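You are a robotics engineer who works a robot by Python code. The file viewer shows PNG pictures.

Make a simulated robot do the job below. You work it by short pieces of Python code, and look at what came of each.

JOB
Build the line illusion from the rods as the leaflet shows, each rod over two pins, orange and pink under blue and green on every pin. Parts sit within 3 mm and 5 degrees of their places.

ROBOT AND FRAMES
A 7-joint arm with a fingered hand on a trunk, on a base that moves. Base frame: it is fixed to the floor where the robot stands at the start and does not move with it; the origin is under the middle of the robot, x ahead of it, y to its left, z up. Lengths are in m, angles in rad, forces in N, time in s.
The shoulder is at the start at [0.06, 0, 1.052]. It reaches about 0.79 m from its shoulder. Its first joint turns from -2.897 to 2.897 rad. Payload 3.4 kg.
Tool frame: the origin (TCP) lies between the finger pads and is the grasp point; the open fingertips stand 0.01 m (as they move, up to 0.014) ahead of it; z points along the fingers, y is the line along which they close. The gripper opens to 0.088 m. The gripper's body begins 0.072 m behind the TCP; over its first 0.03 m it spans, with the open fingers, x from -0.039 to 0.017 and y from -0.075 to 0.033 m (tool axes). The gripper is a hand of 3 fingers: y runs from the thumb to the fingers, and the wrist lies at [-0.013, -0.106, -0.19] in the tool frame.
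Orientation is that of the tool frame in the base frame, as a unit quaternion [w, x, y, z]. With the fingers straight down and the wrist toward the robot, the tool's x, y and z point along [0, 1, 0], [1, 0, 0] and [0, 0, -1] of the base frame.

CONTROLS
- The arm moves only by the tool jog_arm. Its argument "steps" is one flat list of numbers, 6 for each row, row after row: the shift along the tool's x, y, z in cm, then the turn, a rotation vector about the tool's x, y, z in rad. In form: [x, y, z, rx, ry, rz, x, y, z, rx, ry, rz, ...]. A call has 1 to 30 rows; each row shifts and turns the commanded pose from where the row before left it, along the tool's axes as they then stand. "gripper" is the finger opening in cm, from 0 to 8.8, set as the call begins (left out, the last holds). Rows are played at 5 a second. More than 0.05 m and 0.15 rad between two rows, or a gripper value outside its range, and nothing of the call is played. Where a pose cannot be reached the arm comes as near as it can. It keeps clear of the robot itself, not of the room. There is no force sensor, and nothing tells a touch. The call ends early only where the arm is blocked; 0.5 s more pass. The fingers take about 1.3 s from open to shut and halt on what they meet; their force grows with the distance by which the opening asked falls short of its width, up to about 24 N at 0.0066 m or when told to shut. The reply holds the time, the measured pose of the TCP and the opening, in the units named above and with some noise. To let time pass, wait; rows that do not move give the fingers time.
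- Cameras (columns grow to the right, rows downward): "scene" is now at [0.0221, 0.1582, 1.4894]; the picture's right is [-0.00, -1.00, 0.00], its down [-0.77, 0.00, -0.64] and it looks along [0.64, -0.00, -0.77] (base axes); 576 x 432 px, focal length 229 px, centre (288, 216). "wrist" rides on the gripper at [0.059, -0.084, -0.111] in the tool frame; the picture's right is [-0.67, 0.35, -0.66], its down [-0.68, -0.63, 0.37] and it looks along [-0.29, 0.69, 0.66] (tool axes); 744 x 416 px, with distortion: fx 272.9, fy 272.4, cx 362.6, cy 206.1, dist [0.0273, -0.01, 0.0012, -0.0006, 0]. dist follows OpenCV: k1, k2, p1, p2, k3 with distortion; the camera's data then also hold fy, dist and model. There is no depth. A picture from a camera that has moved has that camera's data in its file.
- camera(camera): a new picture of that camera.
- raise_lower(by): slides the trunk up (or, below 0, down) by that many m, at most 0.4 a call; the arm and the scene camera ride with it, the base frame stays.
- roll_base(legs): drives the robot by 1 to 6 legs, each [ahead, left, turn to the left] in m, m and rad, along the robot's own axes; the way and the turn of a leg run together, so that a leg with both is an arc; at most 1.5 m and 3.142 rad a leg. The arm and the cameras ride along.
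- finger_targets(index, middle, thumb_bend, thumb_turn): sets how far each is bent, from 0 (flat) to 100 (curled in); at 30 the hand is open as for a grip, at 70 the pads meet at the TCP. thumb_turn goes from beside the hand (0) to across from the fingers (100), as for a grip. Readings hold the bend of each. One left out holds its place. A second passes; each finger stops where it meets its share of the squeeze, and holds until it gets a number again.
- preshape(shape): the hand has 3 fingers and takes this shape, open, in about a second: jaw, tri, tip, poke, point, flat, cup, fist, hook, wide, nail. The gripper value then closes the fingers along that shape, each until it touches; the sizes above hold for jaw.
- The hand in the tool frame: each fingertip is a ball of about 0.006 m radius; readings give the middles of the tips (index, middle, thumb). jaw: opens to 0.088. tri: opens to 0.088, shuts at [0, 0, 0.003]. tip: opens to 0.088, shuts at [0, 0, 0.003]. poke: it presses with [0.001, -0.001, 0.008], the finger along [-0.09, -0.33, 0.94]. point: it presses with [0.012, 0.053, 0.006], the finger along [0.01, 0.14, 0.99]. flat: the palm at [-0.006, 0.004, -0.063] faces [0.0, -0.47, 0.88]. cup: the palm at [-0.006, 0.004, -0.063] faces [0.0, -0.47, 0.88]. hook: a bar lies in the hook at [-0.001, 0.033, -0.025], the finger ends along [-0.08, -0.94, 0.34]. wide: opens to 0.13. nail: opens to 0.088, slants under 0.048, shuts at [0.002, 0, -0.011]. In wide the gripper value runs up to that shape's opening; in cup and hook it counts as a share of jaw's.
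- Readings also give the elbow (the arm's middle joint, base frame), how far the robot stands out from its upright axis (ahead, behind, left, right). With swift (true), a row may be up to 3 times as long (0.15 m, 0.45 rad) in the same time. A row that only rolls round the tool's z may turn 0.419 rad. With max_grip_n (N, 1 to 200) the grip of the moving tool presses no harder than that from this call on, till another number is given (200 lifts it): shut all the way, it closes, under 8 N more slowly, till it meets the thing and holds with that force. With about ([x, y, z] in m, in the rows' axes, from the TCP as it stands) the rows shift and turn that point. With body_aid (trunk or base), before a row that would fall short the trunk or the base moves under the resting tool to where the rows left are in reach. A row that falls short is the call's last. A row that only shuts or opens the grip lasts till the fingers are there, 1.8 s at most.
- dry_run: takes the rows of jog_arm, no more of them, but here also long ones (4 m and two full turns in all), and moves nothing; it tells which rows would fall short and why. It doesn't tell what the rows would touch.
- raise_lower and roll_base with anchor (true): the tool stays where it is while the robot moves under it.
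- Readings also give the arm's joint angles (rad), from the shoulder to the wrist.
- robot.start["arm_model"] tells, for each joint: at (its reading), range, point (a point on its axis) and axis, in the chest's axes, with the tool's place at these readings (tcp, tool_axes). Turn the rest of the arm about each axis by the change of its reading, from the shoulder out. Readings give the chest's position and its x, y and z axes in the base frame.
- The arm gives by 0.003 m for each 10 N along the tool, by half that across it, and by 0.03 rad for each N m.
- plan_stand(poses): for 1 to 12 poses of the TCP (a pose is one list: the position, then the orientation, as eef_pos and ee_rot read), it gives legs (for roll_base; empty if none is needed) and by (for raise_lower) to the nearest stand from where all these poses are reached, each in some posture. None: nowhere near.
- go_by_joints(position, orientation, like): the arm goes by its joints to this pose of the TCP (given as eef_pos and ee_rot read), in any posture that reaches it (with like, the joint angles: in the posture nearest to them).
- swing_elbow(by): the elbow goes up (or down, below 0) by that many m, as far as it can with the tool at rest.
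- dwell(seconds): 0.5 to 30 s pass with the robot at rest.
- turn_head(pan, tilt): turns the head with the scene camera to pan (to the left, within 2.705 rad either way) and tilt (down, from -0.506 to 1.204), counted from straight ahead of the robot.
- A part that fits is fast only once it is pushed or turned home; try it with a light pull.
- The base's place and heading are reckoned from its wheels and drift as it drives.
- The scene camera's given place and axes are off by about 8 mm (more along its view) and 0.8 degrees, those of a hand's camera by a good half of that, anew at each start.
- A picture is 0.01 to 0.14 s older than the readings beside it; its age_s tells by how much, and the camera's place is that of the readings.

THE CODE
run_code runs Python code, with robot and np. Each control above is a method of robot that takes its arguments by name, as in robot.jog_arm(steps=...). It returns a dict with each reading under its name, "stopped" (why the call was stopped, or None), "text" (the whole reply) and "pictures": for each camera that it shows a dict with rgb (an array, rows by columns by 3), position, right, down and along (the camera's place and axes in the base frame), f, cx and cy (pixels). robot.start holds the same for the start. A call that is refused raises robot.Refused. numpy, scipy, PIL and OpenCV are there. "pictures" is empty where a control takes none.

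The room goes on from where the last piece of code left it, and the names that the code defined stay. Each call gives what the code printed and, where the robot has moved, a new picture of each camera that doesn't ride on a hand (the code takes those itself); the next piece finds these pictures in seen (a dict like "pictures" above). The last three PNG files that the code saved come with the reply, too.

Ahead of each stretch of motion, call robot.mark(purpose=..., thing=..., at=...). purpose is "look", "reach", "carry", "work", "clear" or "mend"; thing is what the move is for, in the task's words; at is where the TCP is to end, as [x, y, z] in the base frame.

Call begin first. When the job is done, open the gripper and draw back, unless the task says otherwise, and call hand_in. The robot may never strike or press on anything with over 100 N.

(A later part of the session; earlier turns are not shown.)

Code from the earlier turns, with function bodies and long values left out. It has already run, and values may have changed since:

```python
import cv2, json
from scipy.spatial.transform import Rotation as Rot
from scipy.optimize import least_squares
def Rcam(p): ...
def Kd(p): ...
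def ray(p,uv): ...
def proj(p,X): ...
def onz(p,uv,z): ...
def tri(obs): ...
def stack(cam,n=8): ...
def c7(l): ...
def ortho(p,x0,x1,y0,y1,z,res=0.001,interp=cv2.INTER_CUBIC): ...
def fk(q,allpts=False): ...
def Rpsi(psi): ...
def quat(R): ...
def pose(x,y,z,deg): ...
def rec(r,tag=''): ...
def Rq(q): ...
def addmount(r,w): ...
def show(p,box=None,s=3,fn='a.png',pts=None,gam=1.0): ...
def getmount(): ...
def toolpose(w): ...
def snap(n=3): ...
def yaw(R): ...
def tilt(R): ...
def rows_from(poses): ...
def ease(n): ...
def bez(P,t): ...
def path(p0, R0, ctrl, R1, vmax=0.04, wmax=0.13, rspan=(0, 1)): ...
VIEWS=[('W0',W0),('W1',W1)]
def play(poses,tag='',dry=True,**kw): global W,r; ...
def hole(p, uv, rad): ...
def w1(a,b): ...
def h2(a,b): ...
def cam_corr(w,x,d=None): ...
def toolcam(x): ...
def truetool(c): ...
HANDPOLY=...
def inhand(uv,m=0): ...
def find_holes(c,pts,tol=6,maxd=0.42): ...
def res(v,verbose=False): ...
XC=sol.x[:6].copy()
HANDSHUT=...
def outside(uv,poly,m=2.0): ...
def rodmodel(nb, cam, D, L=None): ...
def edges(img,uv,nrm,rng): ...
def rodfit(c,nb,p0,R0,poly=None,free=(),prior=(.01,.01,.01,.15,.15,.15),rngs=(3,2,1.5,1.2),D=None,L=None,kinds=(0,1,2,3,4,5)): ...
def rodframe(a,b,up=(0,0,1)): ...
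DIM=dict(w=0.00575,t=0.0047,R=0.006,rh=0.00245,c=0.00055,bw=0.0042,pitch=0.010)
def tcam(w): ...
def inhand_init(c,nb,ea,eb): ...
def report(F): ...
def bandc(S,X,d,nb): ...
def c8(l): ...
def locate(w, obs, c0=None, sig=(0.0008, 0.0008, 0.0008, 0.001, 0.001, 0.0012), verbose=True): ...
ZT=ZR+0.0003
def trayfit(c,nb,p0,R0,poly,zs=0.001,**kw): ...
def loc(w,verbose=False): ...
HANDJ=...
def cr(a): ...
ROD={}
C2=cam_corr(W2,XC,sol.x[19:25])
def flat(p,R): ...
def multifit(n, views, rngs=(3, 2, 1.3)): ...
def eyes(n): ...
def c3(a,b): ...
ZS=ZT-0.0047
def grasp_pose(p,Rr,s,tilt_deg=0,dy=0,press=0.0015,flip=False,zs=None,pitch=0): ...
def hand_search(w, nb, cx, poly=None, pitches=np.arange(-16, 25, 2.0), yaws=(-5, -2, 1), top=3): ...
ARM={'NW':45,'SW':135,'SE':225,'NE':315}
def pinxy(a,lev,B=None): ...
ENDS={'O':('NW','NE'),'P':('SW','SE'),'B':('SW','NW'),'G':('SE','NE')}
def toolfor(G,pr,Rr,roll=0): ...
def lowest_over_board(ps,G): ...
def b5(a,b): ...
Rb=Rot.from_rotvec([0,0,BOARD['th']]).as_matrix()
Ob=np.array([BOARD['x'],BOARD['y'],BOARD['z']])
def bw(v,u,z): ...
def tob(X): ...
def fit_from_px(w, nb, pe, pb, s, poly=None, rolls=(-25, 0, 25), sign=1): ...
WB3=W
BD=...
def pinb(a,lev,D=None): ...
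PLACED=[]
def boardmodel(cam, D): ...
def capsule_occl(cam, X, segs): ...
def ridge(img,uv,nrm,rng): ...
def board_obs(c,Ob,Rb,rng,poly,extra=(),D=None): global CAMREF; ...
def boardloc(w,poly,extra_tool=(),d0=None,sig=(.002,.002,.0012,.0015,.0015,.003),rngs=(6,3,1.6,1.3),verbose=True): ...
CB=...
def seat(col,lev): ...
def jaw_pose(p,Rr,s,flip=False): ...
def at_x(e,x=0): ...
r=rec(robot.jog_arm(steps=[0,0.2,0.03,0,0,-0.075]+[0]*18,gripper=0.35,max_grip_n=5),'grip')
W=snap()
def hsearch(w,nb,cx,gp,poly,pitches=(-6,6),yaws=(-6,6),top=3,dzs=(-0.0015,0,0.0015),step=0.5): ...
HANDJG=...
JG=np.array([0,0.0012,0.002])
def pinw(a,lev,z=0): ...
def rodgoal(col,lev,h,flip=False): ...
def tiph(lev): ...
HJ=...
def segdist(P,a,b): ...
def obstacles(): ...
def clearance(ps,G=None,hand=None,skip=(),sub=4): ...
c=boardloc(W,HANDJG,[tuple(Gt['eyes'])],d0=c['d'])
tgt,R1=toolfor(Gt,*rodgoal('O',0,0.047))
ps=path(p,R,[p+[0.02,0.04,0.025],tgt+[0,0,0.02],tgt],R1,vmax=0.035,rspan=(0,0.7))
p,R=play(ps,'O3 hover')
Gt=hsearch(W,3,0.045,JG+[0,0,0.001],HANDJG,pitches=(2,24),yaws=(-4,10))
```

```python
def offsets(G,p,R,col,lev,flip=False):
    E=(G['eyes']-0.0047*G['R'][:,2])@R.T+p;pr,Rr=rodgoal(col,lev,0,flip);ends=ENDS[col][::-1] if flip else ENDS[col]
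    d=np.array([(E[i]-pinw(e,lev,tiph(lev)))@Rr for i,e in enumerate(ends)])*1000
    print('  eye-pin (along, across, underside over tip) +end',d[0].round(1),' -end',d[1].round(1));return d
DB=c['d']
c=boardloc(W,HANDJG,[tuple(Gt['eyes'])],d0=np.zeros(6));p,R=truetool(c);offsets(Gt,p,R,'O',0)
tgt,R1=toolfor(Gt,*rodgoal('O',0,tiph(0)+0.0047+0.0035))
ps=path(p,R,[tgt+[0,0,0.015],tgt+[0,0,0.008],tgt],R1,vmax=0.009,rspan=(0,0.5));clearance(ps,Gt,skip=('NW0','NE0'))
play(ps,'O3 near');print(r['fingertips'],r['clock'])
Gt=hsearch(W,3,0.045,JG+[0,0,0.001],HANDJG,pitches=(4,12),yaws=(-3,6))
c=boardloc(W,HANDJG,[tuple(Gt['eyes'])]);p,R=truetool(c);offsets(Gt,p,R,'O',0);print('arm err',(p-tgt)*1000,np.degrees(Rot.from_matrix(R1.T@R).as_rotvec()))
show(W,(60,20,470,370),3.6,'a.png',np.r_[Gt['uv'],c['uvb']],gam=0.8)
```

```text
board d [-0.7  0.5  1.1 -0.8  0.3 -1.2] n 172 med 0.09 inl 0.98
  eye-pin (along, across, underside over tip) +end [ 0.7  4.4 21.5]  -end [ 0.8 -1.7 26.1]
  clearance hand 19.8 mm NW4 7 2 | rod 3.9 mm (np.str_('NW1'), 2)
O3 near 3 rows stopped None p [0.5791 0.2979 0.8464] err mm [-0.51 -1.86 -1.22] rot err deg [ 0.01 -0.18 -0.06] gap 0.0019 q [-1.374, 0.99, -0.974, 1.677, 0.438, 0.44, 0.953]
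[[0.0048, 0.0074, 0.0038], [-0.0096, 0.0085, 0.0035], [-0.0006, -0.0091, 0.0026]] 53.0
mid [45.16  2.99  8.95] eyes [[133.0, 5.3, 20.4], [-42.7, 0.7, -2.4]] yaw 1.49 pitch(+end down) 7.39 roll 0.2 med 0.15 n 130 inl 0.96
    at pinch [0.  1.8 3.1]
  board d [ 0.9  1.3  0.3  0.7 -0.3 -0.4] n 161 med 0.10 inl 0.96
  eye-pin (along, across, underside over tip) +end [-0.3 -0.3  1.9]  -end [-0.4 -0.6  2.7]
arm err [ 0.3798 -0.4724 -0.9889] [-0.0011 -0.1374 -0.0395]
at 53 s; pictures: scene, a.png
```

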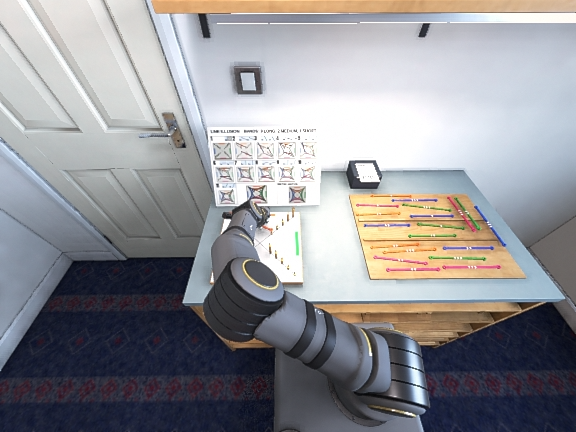

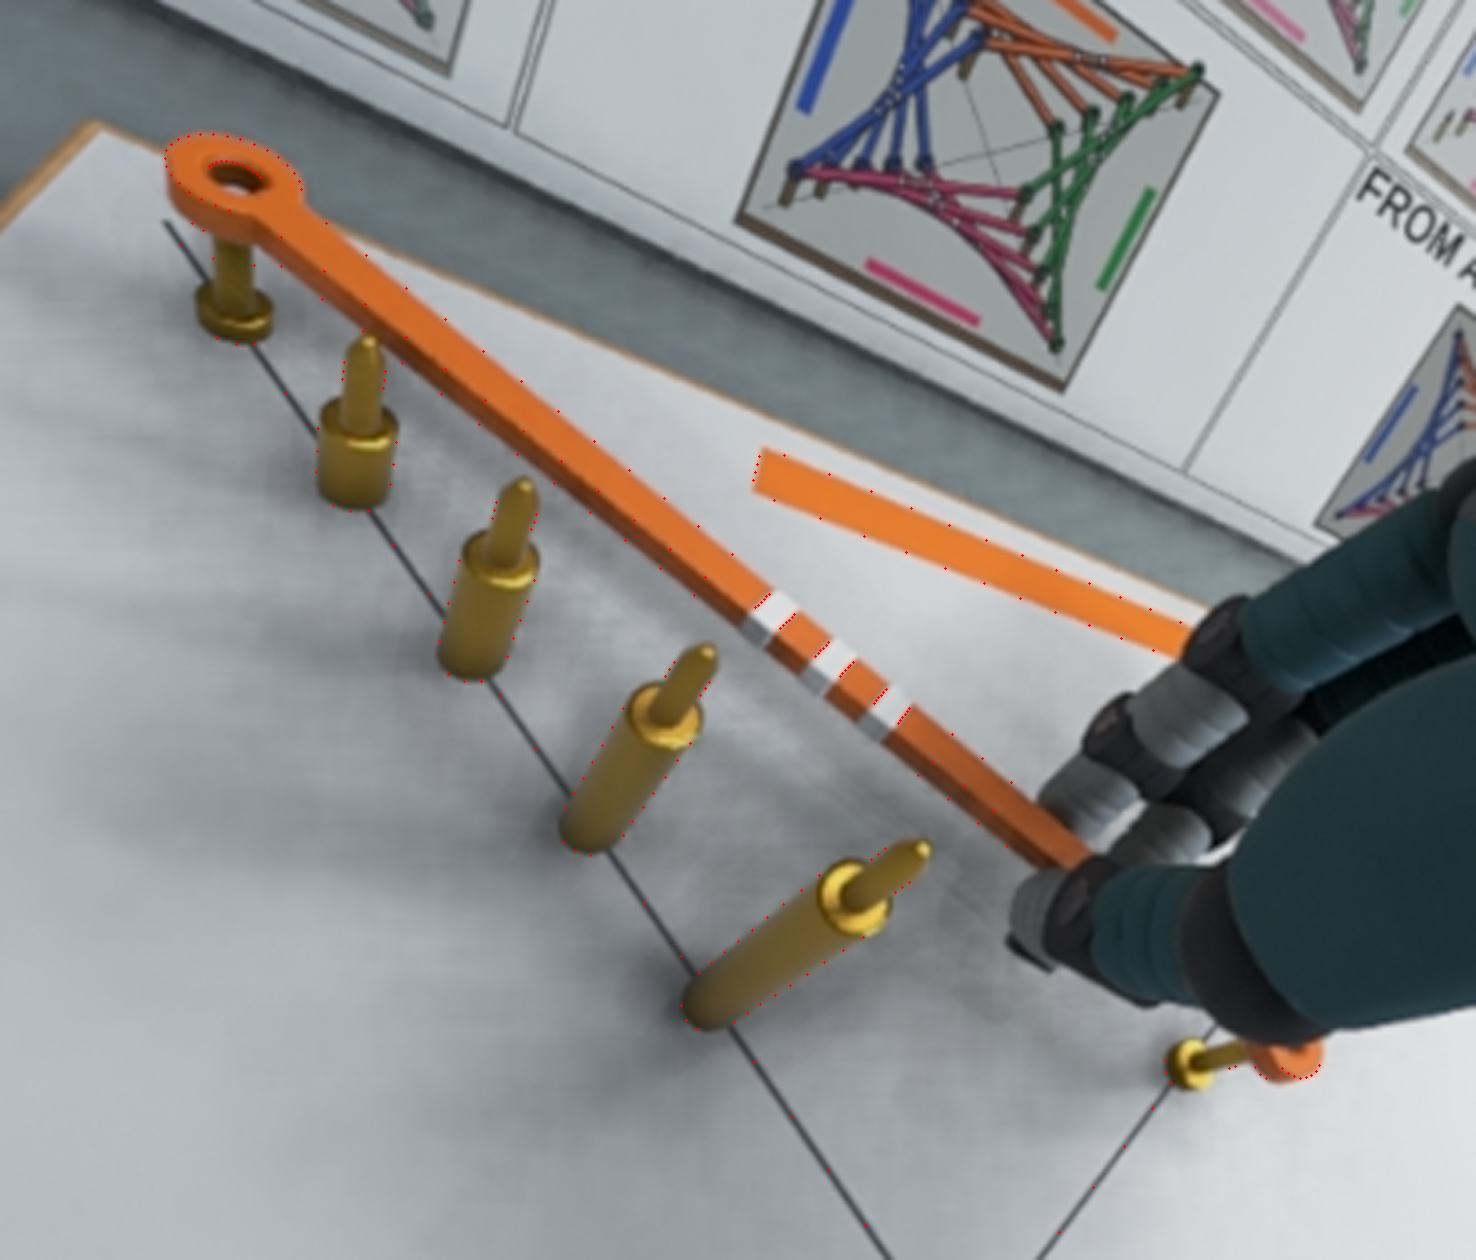

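```python
tgt,R1=toolfor(Gt,*rodgoal('O',0,0.0075+0.0047))
ps=path(p,R,[tgt+[0,0,0.012],tgt+[0,0,0.008],tgt],R1,vmax=0.005,rspan=(0,0.3))
robot.mark(purpose='carry',thing='long orange rod',at=list(map(float,tgt)))
play(ps,'O3 insert')
Gt=rodfit(tcam(W),3,Gt['p'],Gt['R'],HANDJG,rngs=(4,3,2,1.3));report(Gt)
c=boardloc(W,HANDJG,[tuple(Gt['eyes'])]);p,R=truetool(c);offsets(Gt,p,R,'O',0)
show(W,(60,20,470,370),3.6,'a.png',Gt['uv'],gam=0.8)
```

```text
O3 insert 4 rows stopped None p [0.5803 0.2991 0.8342] err mm [ 0.73 -0.73  1.06] rot err deg [ 0.22  0.08 -0.06] gap 0.0019 q [-1.358, 1.011, -0.949, 1.674, 0.452, 0.414, 0.958]
mid [44.76  3.04  9.68] eyes [[132.6, 5.9, 20.6], [-43.1, 0.2, -1.2]] yaw 1.86 pitch(+end down) 7.06 roll 16.3 med 0.21 n 85 inl 0.66
  board d [-0.6  1.3  0.   0.8 -0.3  0.6] n 153 med 0.13 inl 0.91
  eye-pin (along, across, underside over tip) +end [ 0.5 -1.6 -9.7]  -end [  0.4  -0.9 -11.1]
at 54 s; pictures: scene, a.png
```

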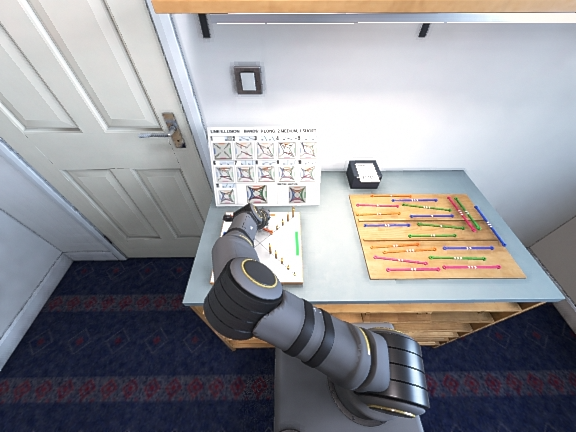

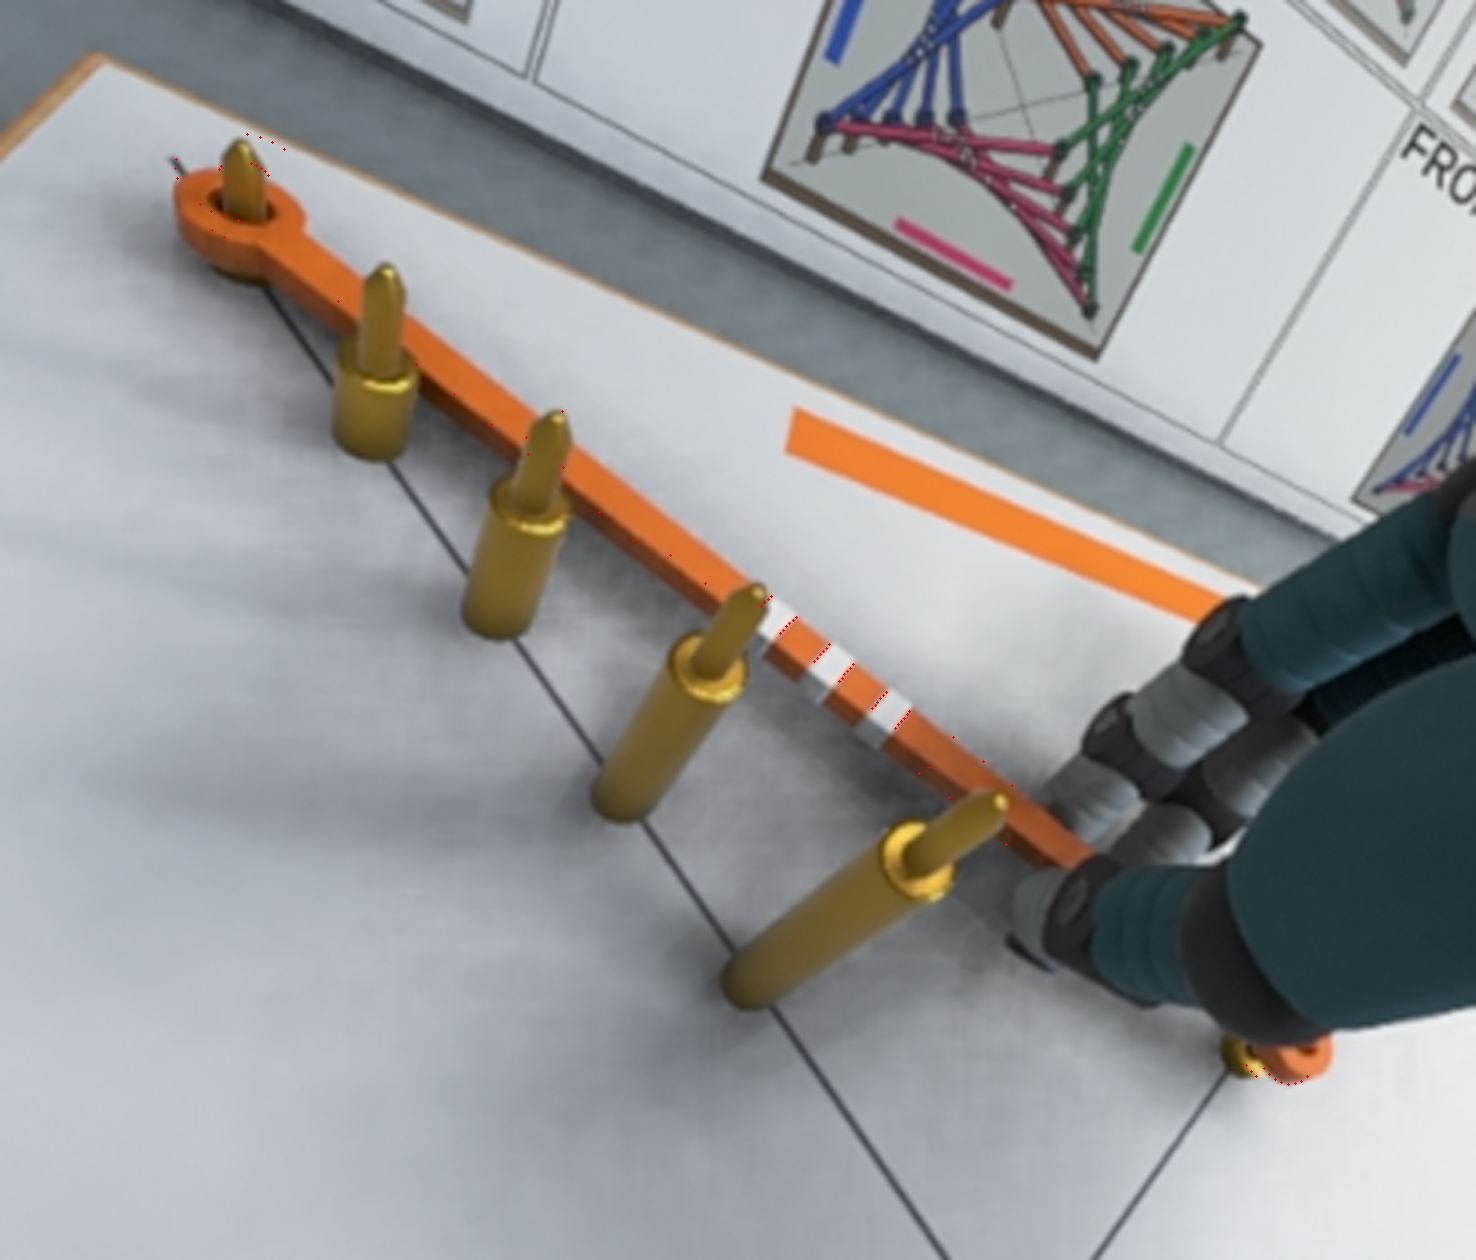

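```python
def release(up=0.066,g=1.4,side=(0,0),R1=None):
    global p,R
    tgt=p+[side[0],side[1],up]
    ps=[(p,R)]*3+path(p,R,[p+[0,0,up*0.6],p+[0,0,up],tgt],R if R1 is None else R1,vmax=0.02,rspan=(0.5,1))[1:]
    robot.mark(purpose='clear',thing=THING,at=list(map(float,tgt)))
    clearance(ps[3:]);play(ps,'release',gripper=g)
def check_placed(c,col,lev,poly):
    pr,Rr=rodgoal(col,lev,seat(col,lev)-0.0003);nb=[3,2,1,2,3][lev]
    F=rodfit(c,nb,pr,Rr,poly,rngs=(2,1.5,1.2),prior=(.002,.002,.002,.05,.03,.03))
    print('  placed',col,lev,'eye errors mm',((F['eyes']-np.array([pinw(e,lev,seat(col,lev)-0.0003) for e in ENDS[col]]))@Rr*1000).round(1).tolist(),'n',F['n'],'inl %.2f'%F['inl']);return F
THING='long orange rod';PLACED.append(('O',0))
release()
c=boardloc(W,HANDJ);p,R=truetool(c);F=check_placed(c,'O',0,HANDJ)
show(W,(60,20,470,416),3.4,'a.png',gam=0.8)
show(WB3,(470,90,620,416),4,'b.png',gam=0.8)
```

```text
clearance hand 5.2 mm O0 3 0 
release 7 rows stopped None p [0.5803 0.2989 0.8978] err mm [ 0.44 -1.52 -2.42] rot err deg [-0.   -0.03  0.  ] gap 0.0114 q [-1.419, 0.885, -1.052, 1.676, 0.384, 0.536, 0.937]
  board d [-0.8  1.3  1.2  0.4 -0.2 -0. ] n 165 med 0.10 inl 0.95
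  placed O 0 eye errors mm [[0.3, 0.4, 1.2], [0.1, 0.0, 0.8]] n 171 inl 0.85
at 57 s; pictures: scene, a.png, b.png
```

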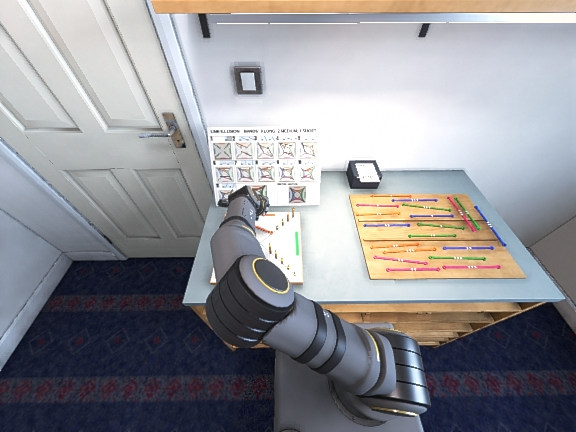

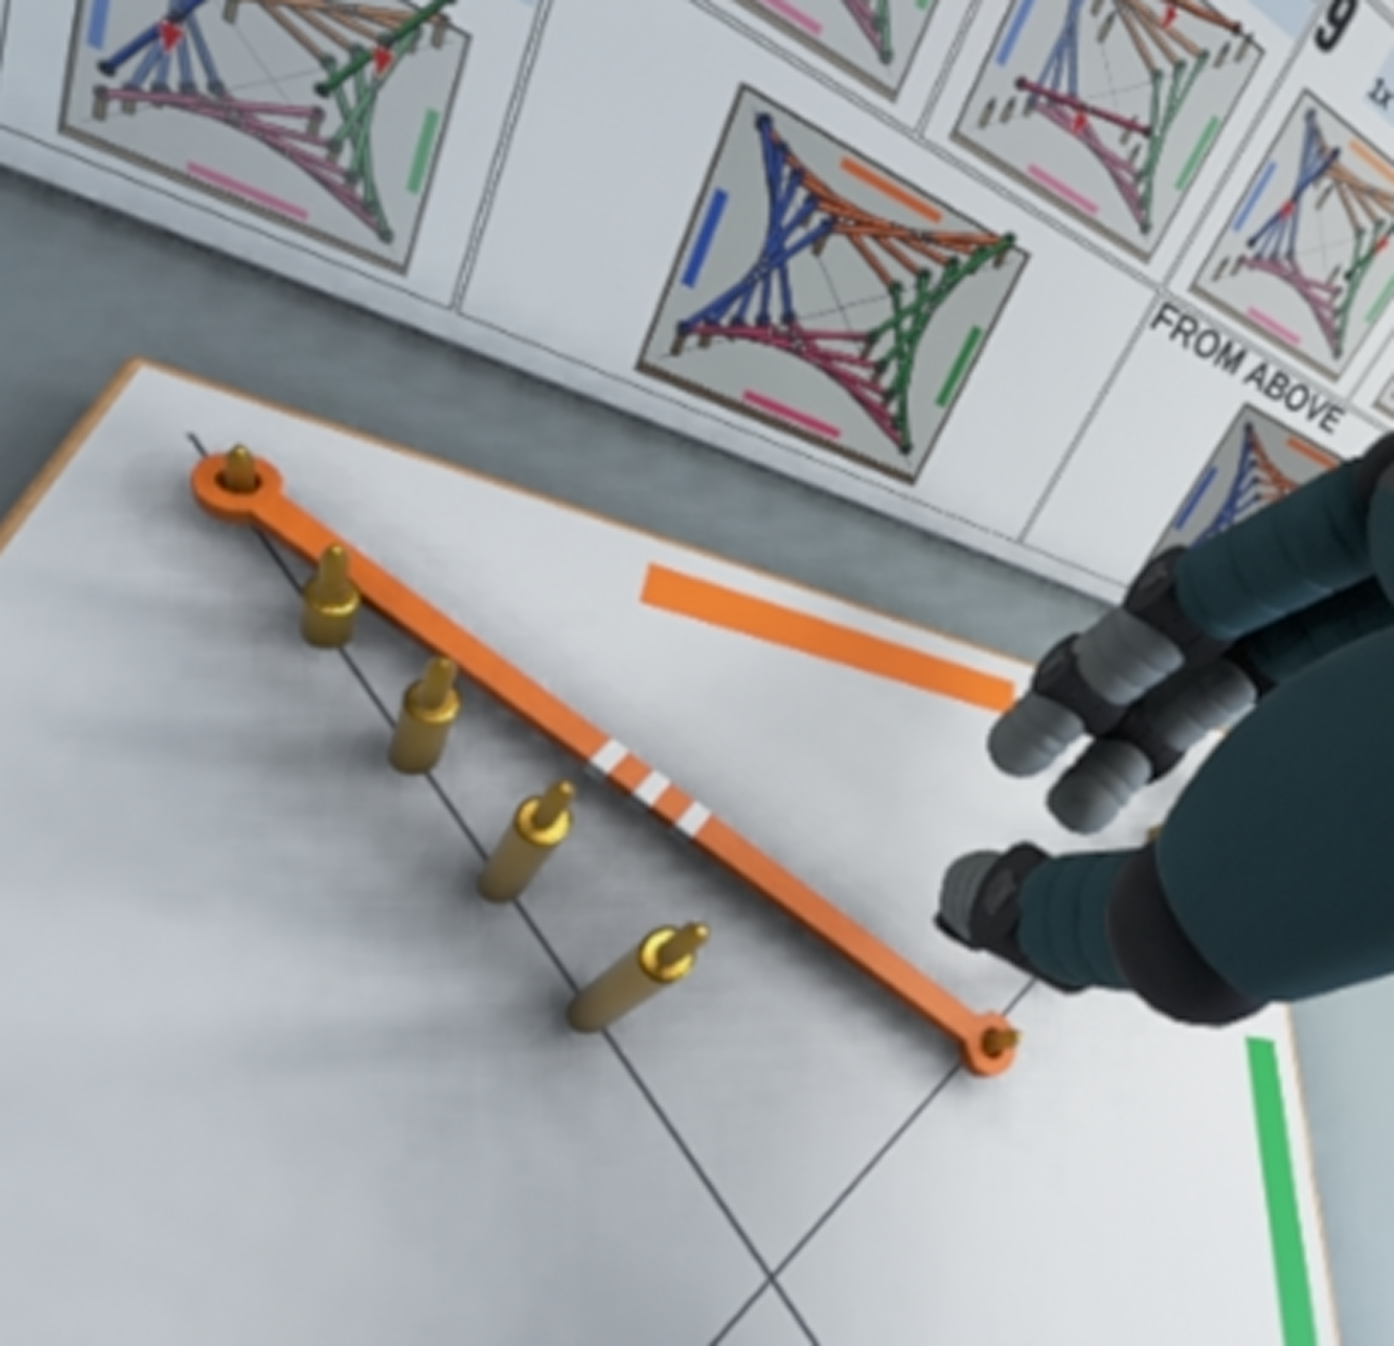

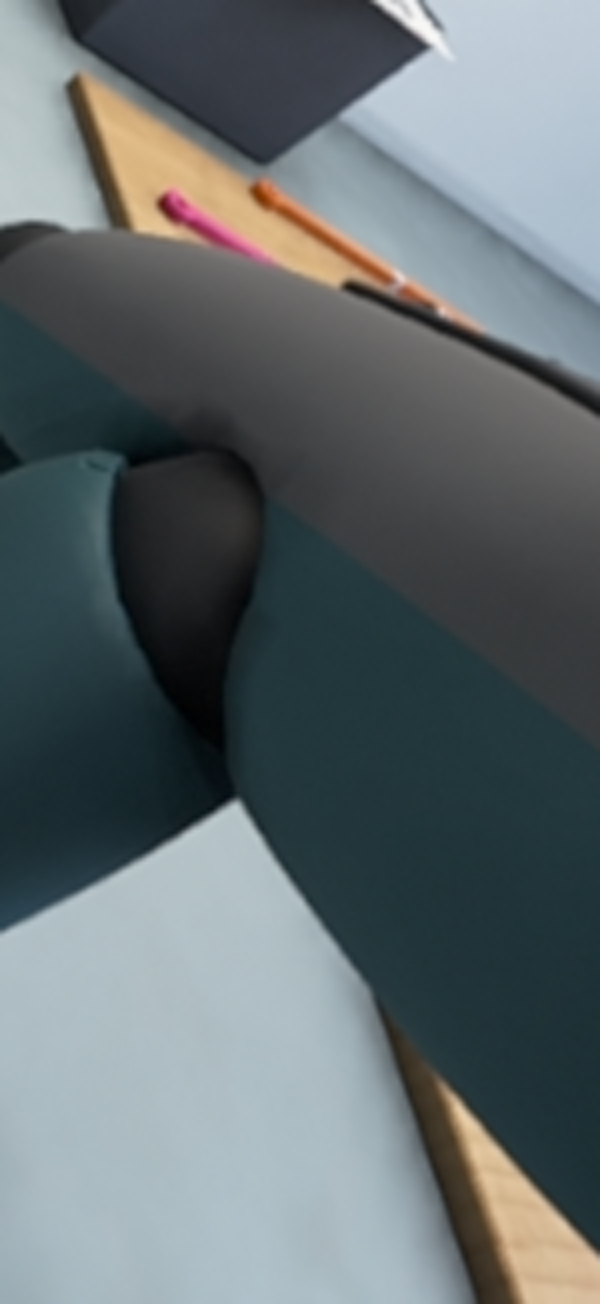

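```python
cc=CB[2];T1=onz(cc,[(470+81/4-.5,90+75/4-.5),(470+520/4-.5,90+1300/4-.5)],ZS);print('tray left edge',T1)
v=ray(cc,[(470+478/4-.5,90+1300/4-.5)])[0];nn=np.cross(T1[0]-T1[1],[0,0,1]);k=((T1[0]-cc['position'])@nn)/(v@nn);print('bottom',cc['position']+k*v)
print(onz(C2,[h2(0,163),h2(300,92),h2(651,2)],ZS))
PINCH=np.array([0.0023,-0.0005,-0.0026])
THING='long pink rod'
tgt,R1=grasp_pose(*ROD['P3a'],0.0,0,0,press=0.001);print(tgt)
robot.mark(purpose='reach',thing=THING,at=list(map(float,tgt)))
r=rec(robot.preshape(shape='nail'),'nail')
p=p-c['d'][:3]*0.5
ps=path(p,R,[np.r_[0.58,0.1,0.92],np.r_[0.55,-0.25,0.92],tgt+[0,0,0.09],tgt+[0,0,0.014]],R1,vmax=0.048,rspan=(0,0.85));clearance(ps)
play(ps,'P3a hover',gripper=1.2);print(r['fingertips'])
def relrod(name,poly,zs=0.002):
    # the lying rod and the tool from this one picture
    c=cam_corr(W,XC,DT);p,R=truetool(c);nb=int(name[1]);best=None
    for dy in(0,-0.002,0.002,-0.004,0.004):
        p0,R0=ROD[name];F=rodfit(c,nb,p0+R0[:,1]*dy,R0,poly,prior=(.01,.01,zs*.3,.002,.001,.15),rngs=(5,3,2,1.3))
        if best is None or F['inl']*F['n']>best['inl']*best['n']+3: best=F
    print('  ',name,'off map',((best['p']-ROD[name][0])*1000).round(1),'n',best['n'],'inl %.2f'%best['inl'])
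    return best,p,R
DT=np.zeros(6);HP=HANDPOLY.astype(np.float32)
G,p,R=relrod('P3a',HP)
show(W,None,2,'a.png',G['uv'])
```

```text
tray left edge [[ 0.8086 -0.0382  0.8062]
 [ 0.4558 -0.0764  0.8062]]
bottom [ 0.4556 -0.0764  0.7994]
[[ 0.5155 -0.0684  0.8062]
 [ 0.5822 -0.0626  0.8062]
 [ 0.8069 -0.0378  0.8062]]
[ 0.5045 -0.4132  0.8026]
  clearance hand 31.4 mm NW4 6 0 
P3a hover 20 rows stopped None p [ 0.5004 -0.4141  0.8147] err mm [-4.03 -0.89 -1.84] rot err deg [-0.22  0.09  0.21] gap 0.0125 q [1.044, 0.977, -0.211, 1.286, 1.065, 0.892, -1.826]
[[0.0018, 0.0121, -0.0112], [-0.0063, -0.0031, -0.04], [0.0027, -0.0122, -0.0125]]
   P3a off map [0.8 0.  1.5] n 112 inl 0.92
at 63 s; pictures: scene, a.png
```

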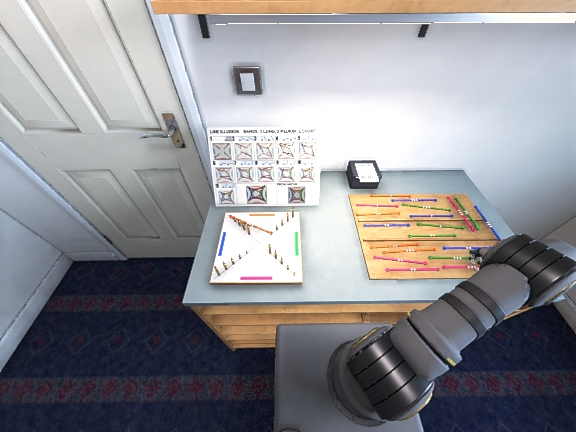

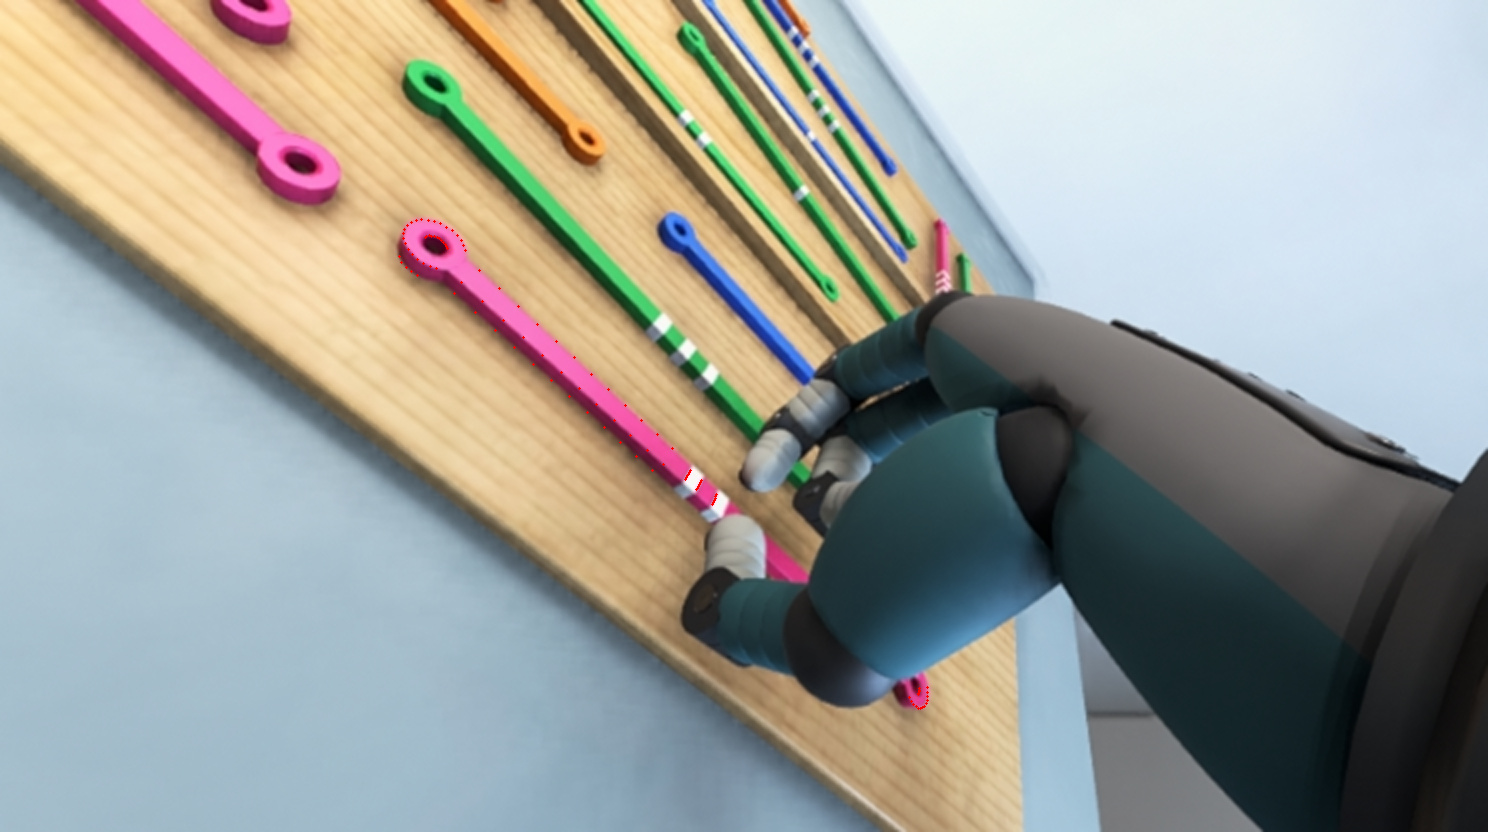

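```python
# keep track of the commanded pose, so that long moves land better
TRK=dict(p=None,R=None,S=[])
def trk_apply(st):
    for row in np.array(st,float).reshape(-1,6):
        TRK['p']=TRK['p']+TRK['R']@row[:3]/100;TRK['R']=TRK['R']@Rot.from_rotvec(row[3:]).as_matrix()
def trk_meas(w,free=True):
    pm,Rm_=truetool(cam_corr(w,XC))
    if TRK['p'] is None: TRK.update(p=pm,R=Rm_,S=[])
    if free: TRK['S'].append((TRK['p'].copy(),TRK['R'].copy(),pm,Rm_))
def cmdpose():
    S=TRK['S'][-25:];c0=np.mean([s[0] for s in S],0)
    def f(v):
        Q=Rot.from_rotvec(v[3:]).as_matrix()
        return np.concatenate([np.r_[(c0+Q@(a-c0)+v[:3]-pm)/0.0012,Rot.from_matrix(Q@A@Rm_.T).as_rotvec()/0.0035] for a,A,pm,Rm_ in S])
    v=least_squares(f,np.zeros(6)).x;Q=Rot.from_rotvec(v[3:]).as_matrix()
    return c0+Q@(TRK['p']-c0)+v[:3],Q@TRK['R']
def play(poses,tag='',dry=True,free=True,**kw):
    global r,W
    st=rows_from(poses)
    if dry:
        d=robot.dry_run(steps=st)
        if 'every row is in reach' not in d['text']: raise RuntimeError(d['text'])
    r=rec(robot.jog_arm(steps=st,**kw),tag);trk_apply(st)
    W=snap();VIEWS.append((tag,W));trk_meas(W,free)
    p,R=truetool(cam_corr(W,XC))
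    print(tag,len(st)//6,'rows',r['stopped'] or '','p',p,'err',((p-poses[-1][0])*1000).round(1),np.degrees(Rot.from_matrix(poses[-1][1].T@R).as_rotvec()).round(2),'gap',r['finger_gap'],'q',r['joint angles'],'t',r['clock'])
    if r['stopped']: raise RuntimeError(r['text'])
    return p,R
trk_meas(W)
NG=np.array([0.0023,-0.0002,-0.0064])
def nail_pick(G,p,R,s=0,tilt_deg=0,dy=0,g=0.15,force=4,up=0.028,flip=False,press=0.001):
    global Gt
    tgt,R1=grasp_pose(G['p'],G['R'],s,tilt_deg,dy,press=press,zs=G['p'][2]-0.0047,flip=flip)
    ps=path(p,R,[tgt+[0,0,0.011],tgt+[0,0,0.006],tgt],R1,vmax=0.007,rspan=(0,0.6))
    play(ps,'down',free=False)
    nb=G['nb'];Gd=rodfit(tcam(W),nb,R1.T@(G['p']-tgt-[0,0,press]),R1.T@G['R']@(np.diag([-1.,-1,1]) if flip else np.eye(3)),HP,rngs=(4,3,2,1.3));print('   at depth',(at_x(Gd['eyes'],0.0023)*1000).round(1),Gd['inl'].round(2))
    return tgt,R1,Gd
def nail_close(tgt,R1,nb,s=0,g=0.15,force=4,up=0.028):
    global Gt
    play([(tgt,R1)]*4,'close',free=False,gripper=g,max_grip_n=force)
    Gt=hsearch(W,nb,0.0023-s,NG,HANDSHUT,pitches=(-2,2),yaws=(-5,4))
    robot.mark(purpose='carry',thing=THING,at=list(map(float,CARRY_AT)))
    play([(tgt+[0,0,z],R1) for z in np.r_[0,np.arange(0.004,up+1e-4,0.008)]],'lift')
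    Gt=hsearch(W,nb,0.0023-s,NG,HANDSHUT,pitches=(-10,12),yaws=(-6,4))
G['nb']=3;CARRY_AT=[0.615,-0.09,0.805]
tgt,R1,Gd=nail_pick(G,p,R)
nail_close(tgt,R1,3)
show(W,None,2,'a.png',Gt['uv']);show(W,(300,190,440,350),8,'b.png',Gt['uv'],gam=0.7)
```

```text
down 2 rows  p [ 0.5048 -0.4128  0.8058] err [-0.5  0.4  1.8] [-0.15  0.19  0.06] gap 0.0126 q [1.04, 1.007, -0.204, 1.26, 1.063, 0.885, -1.827] t 64.4
   at depth [ 2.3 -0.1 -6.7] 0.95
close 3 rows  p [ 0.5058 -0.4128  0.8032] err [ 0.5  0.4 -0.9] [0.18 0.19 0.03] gap 0.0031 q [1.038, 1.009, -0.206, 1.258, 1.059, 0.885, -1.824] t 66.0
mid [ 2.16  0.71 -7.43] eyes [[90.8, -0.2, -7.3], [-86.4, 1.6, -7.6]] yaw -0.57 pitch(+end down) 0.11 roll 1.4 med 0.17 n 128 inl 0.93
    at pinch [ 2.3  0.7 -7.4]
lift 4 rows  p [ 0.5048 -0.411   0.8317] err [-0.5  2.2 -0.4] [0.26 0.15 0.07] gap 0.0025 q [1.025, 0.941, -0.222, 1.285, 1.031, 0.915, -1.78] t 67.4
mid [ 2.24  0.5  -5.54] eyes [[89.8, -8.4, 4.6], [-85.3, 9.4, -15.7]] yaw -5.82 pitch(+end down) 6.55 roll 3.5 med 0.11 n 123 inl 0.98
    at pinch [ 2.3  0.5 -5.5]
at 67 s; pictures: scene, a.png, b.png
```

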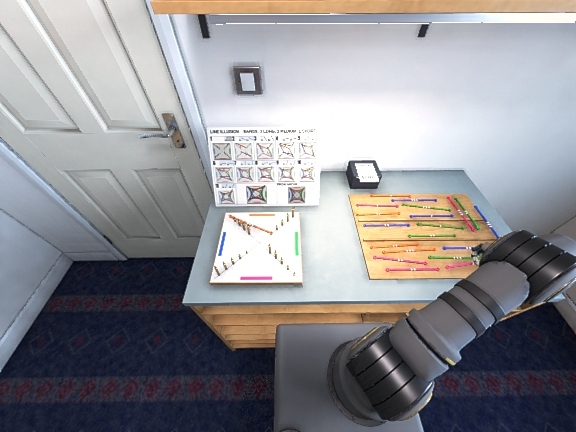

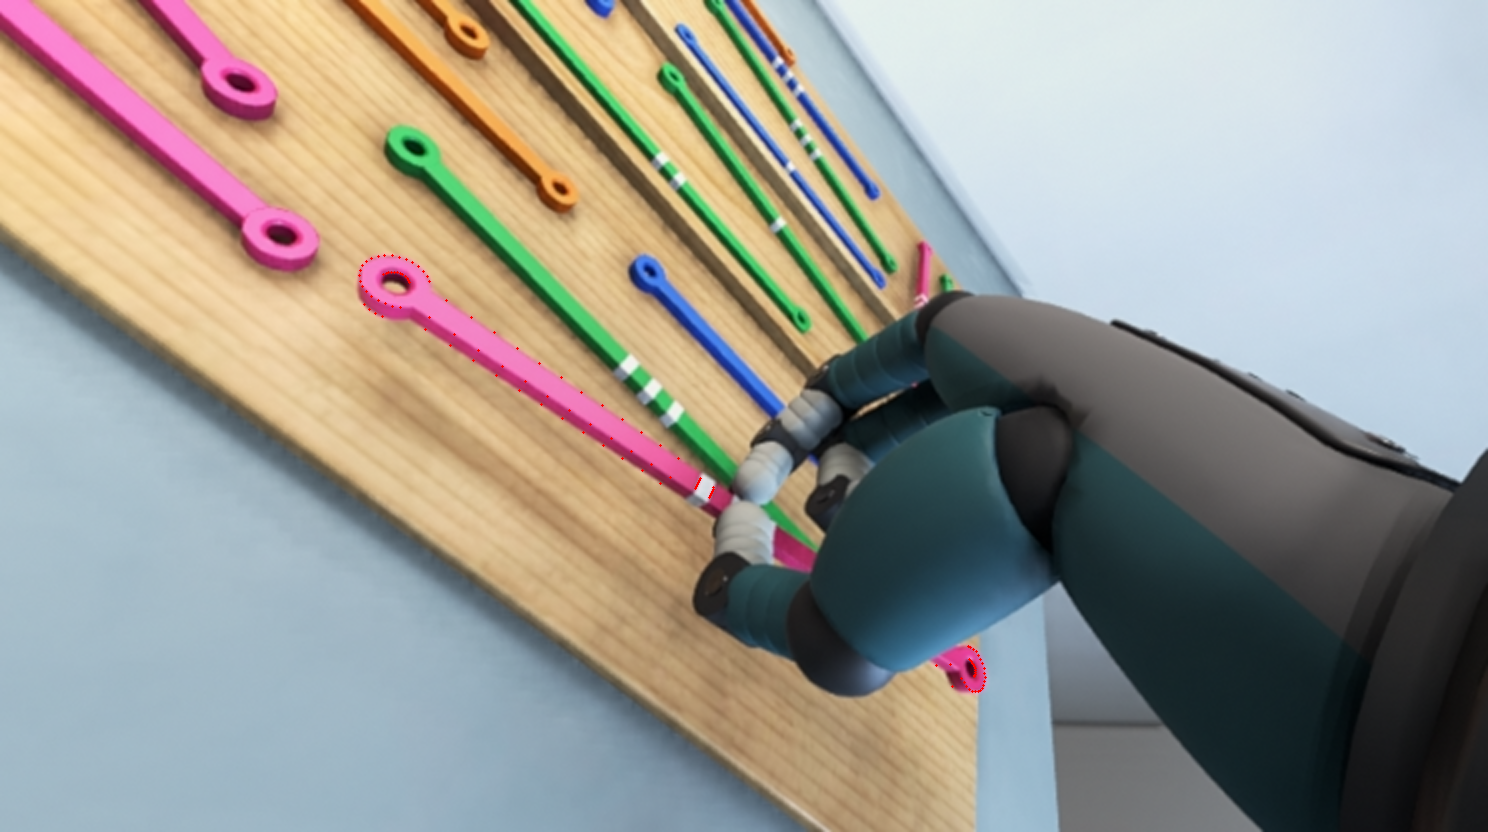

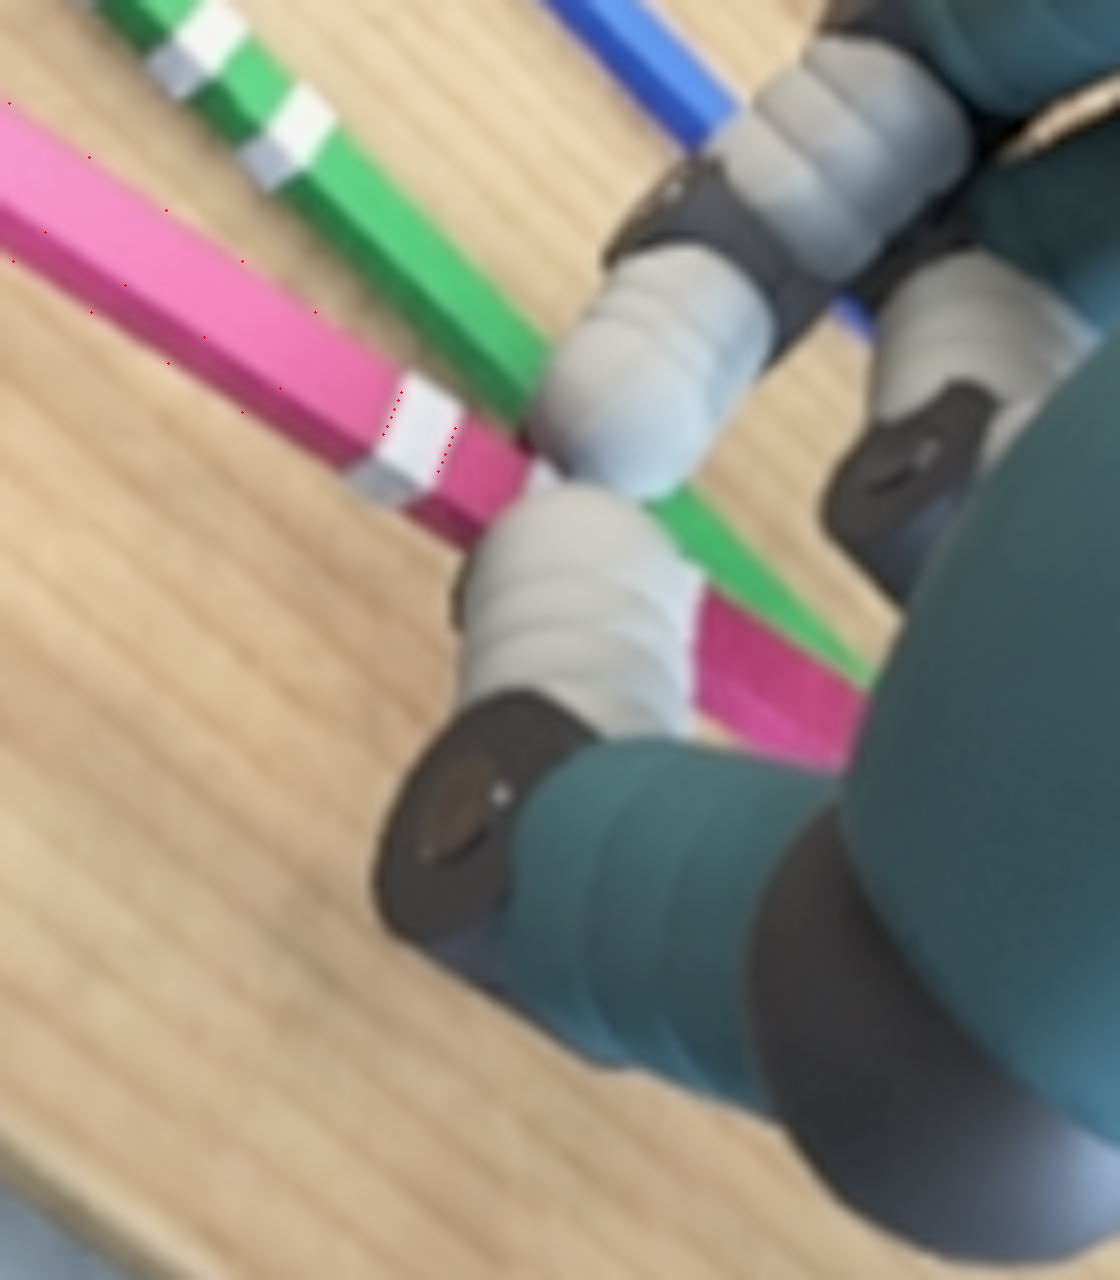

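```python
def heading(c,deg):
    d=np.array([np.cos(np.radians(90+deg)),np.sin(np.radians(90+deg)),0]);return rodframe(np.array(c)+d,np.array(c)-d)
SPOT=np.array([0.6135,-0.083,ZT])
tgt,R1=toolfor(Gt,*heading(SPOT+[0,0,0.016],6.2))
p0,R0=cmdpose()
ps=path(p0,R0,[p0+[0.01,0.03,0.035],tgt+[0,-0.03,0.045],tgt],R1,vmax=0.04,rspan=(0,0.7))
p,R=play(ps,'to spot')
Gt=hsearch(W,3,0.0023,NG+[0,0,0.001],HANDSHUT,pitches=(0,20),yaws=(-10,6))
show(W,None,2,'a.png',Gt['uv'])
```

```text
to spot 12 rows  p [ 0.612  -0.0837  0.8211] err [-0.9  0.9 -0.1] [ 0.06 -0.08 -0.08] gap 0.0014 q [0.548, 0.593, 0.131, 1.969, 1.534, 0.22, -1.78] t 70.5
mid [ 3.15  1.14 -3.64] eyes [[86.4, 7.0, 26.1], [-80.1, -4.8, -33.3]] yaw 4.05 pitch(+end down) 19.59 roll 0.9 med 0.13 n 133 inl 0.99
    at pinch [ 2.3  1.1 -3.9]
at 71 s; pictures: scene, a.png
```

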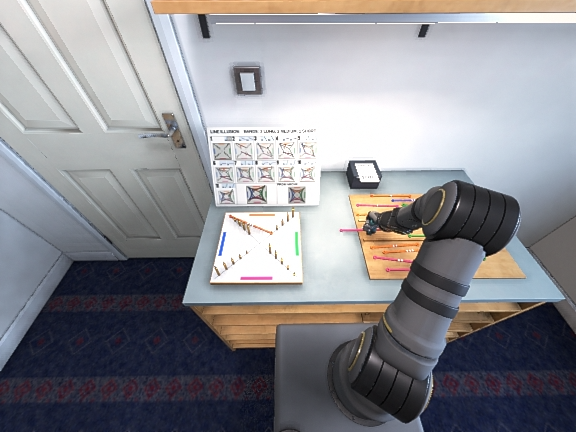

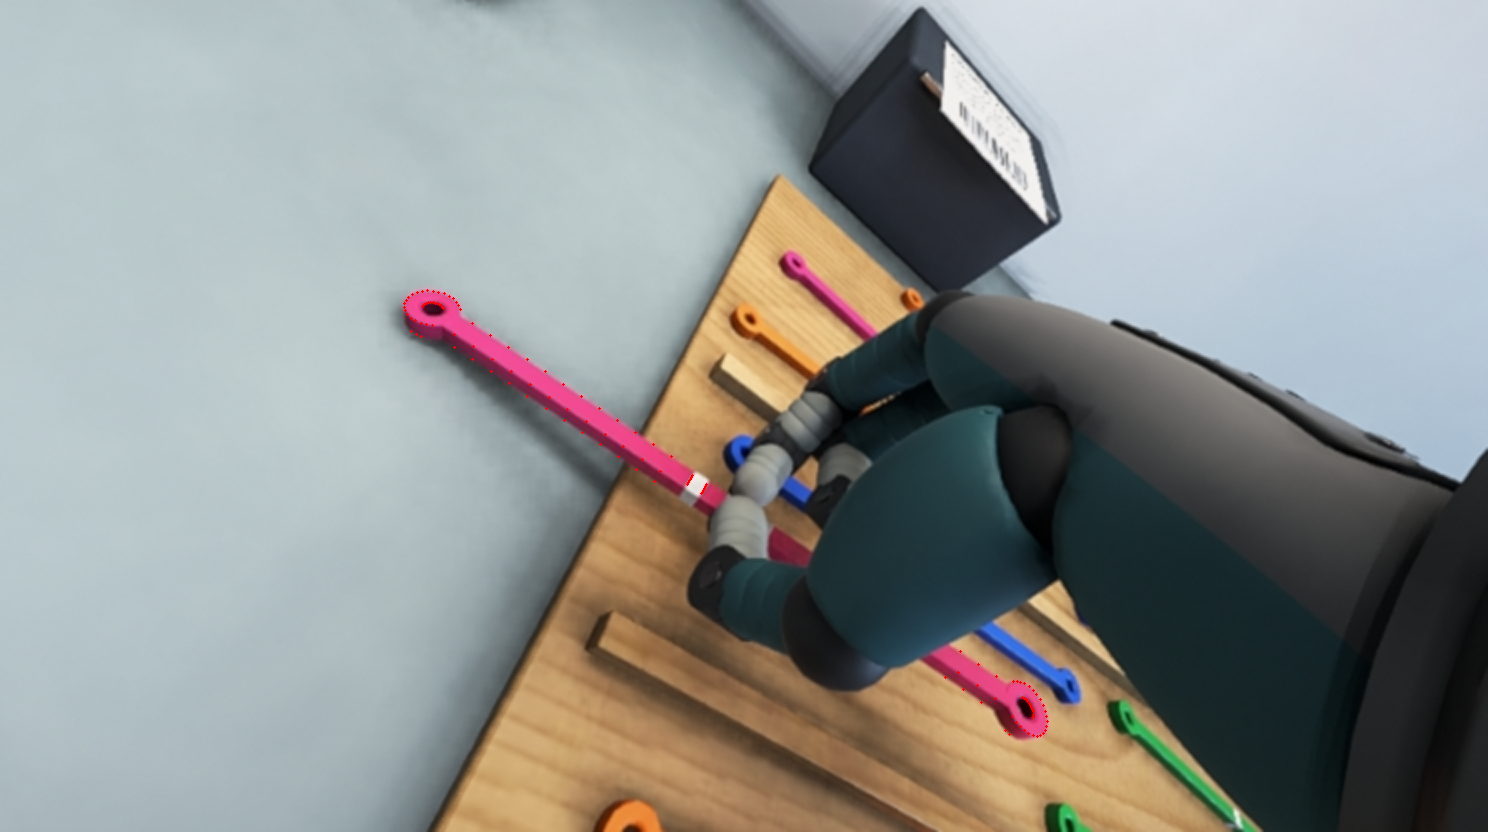

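```python
p,R=truetool(cam_corr(W,XC));print(Gt['eyes']@R.T+p)
x=R@Gt['R'][:,0];dy=6.2+90-np.degrees(np.arctan2(x[1],x[0]));print(dy)
R1=Rot.from_rotvec([0,0,np.radians(dy)]).as_matrix()@R
tgt=SPOT+[0,0,0.0008]-R1@Gt['p']
ps=path(p,R,[tgt+[0,0,0.014],tgt+[0,0,0.01],tgt],R1,vmax=0.006,wmax=0.08,rspan=(0,0.35))
play(ps,'lay',free=False)
t2,R2=jaw_pose(*heading(SPOT,6.2),0.047)
robot.mark(purpose='reach',thing=THING,at=list(map(float,t2)))
ps=[(tgt,R1)]*2+path(tgt,R1,[tgt+[0,0,0.02],t2+[0,0,0.018]],R2,vmax=0.02,wmax=0.09,rspan=(0.15,1))[1:]
play(ps,'shift',gripper=1.2)
r=rec(robot.preshape(shape='jaw'),'jaw');W=snap();trk_meas(W)
show(W,None,2,'a.png')
```

```text
[[ 0.6181  0.0051  0.8048]
 [ 0.6083 -0.1671  0.8453]]
9.444544080790308
lay 5 rows  p [ 0.6146 -0.0878  0.8091] err [ 1.8 -1.9  1.4] [-0.22 -0.1   0.12] gap 0.0004 q [0.559, 0.665, 0.098, 1.892, 1.367, 0.346, -1.78] t 71.9
shift 5 rows  p [ 0.6083 -0.037   0.8281] err [ 0.  -1.8 -0.3] [-0.18 -0.03  0.2 ] gap 0.0119 q [0.353, 0.518, 0.079, 2.056, 1.984, 0.145, -2.231] t 75.0
at 76 s; pictures: scene, a.png
```

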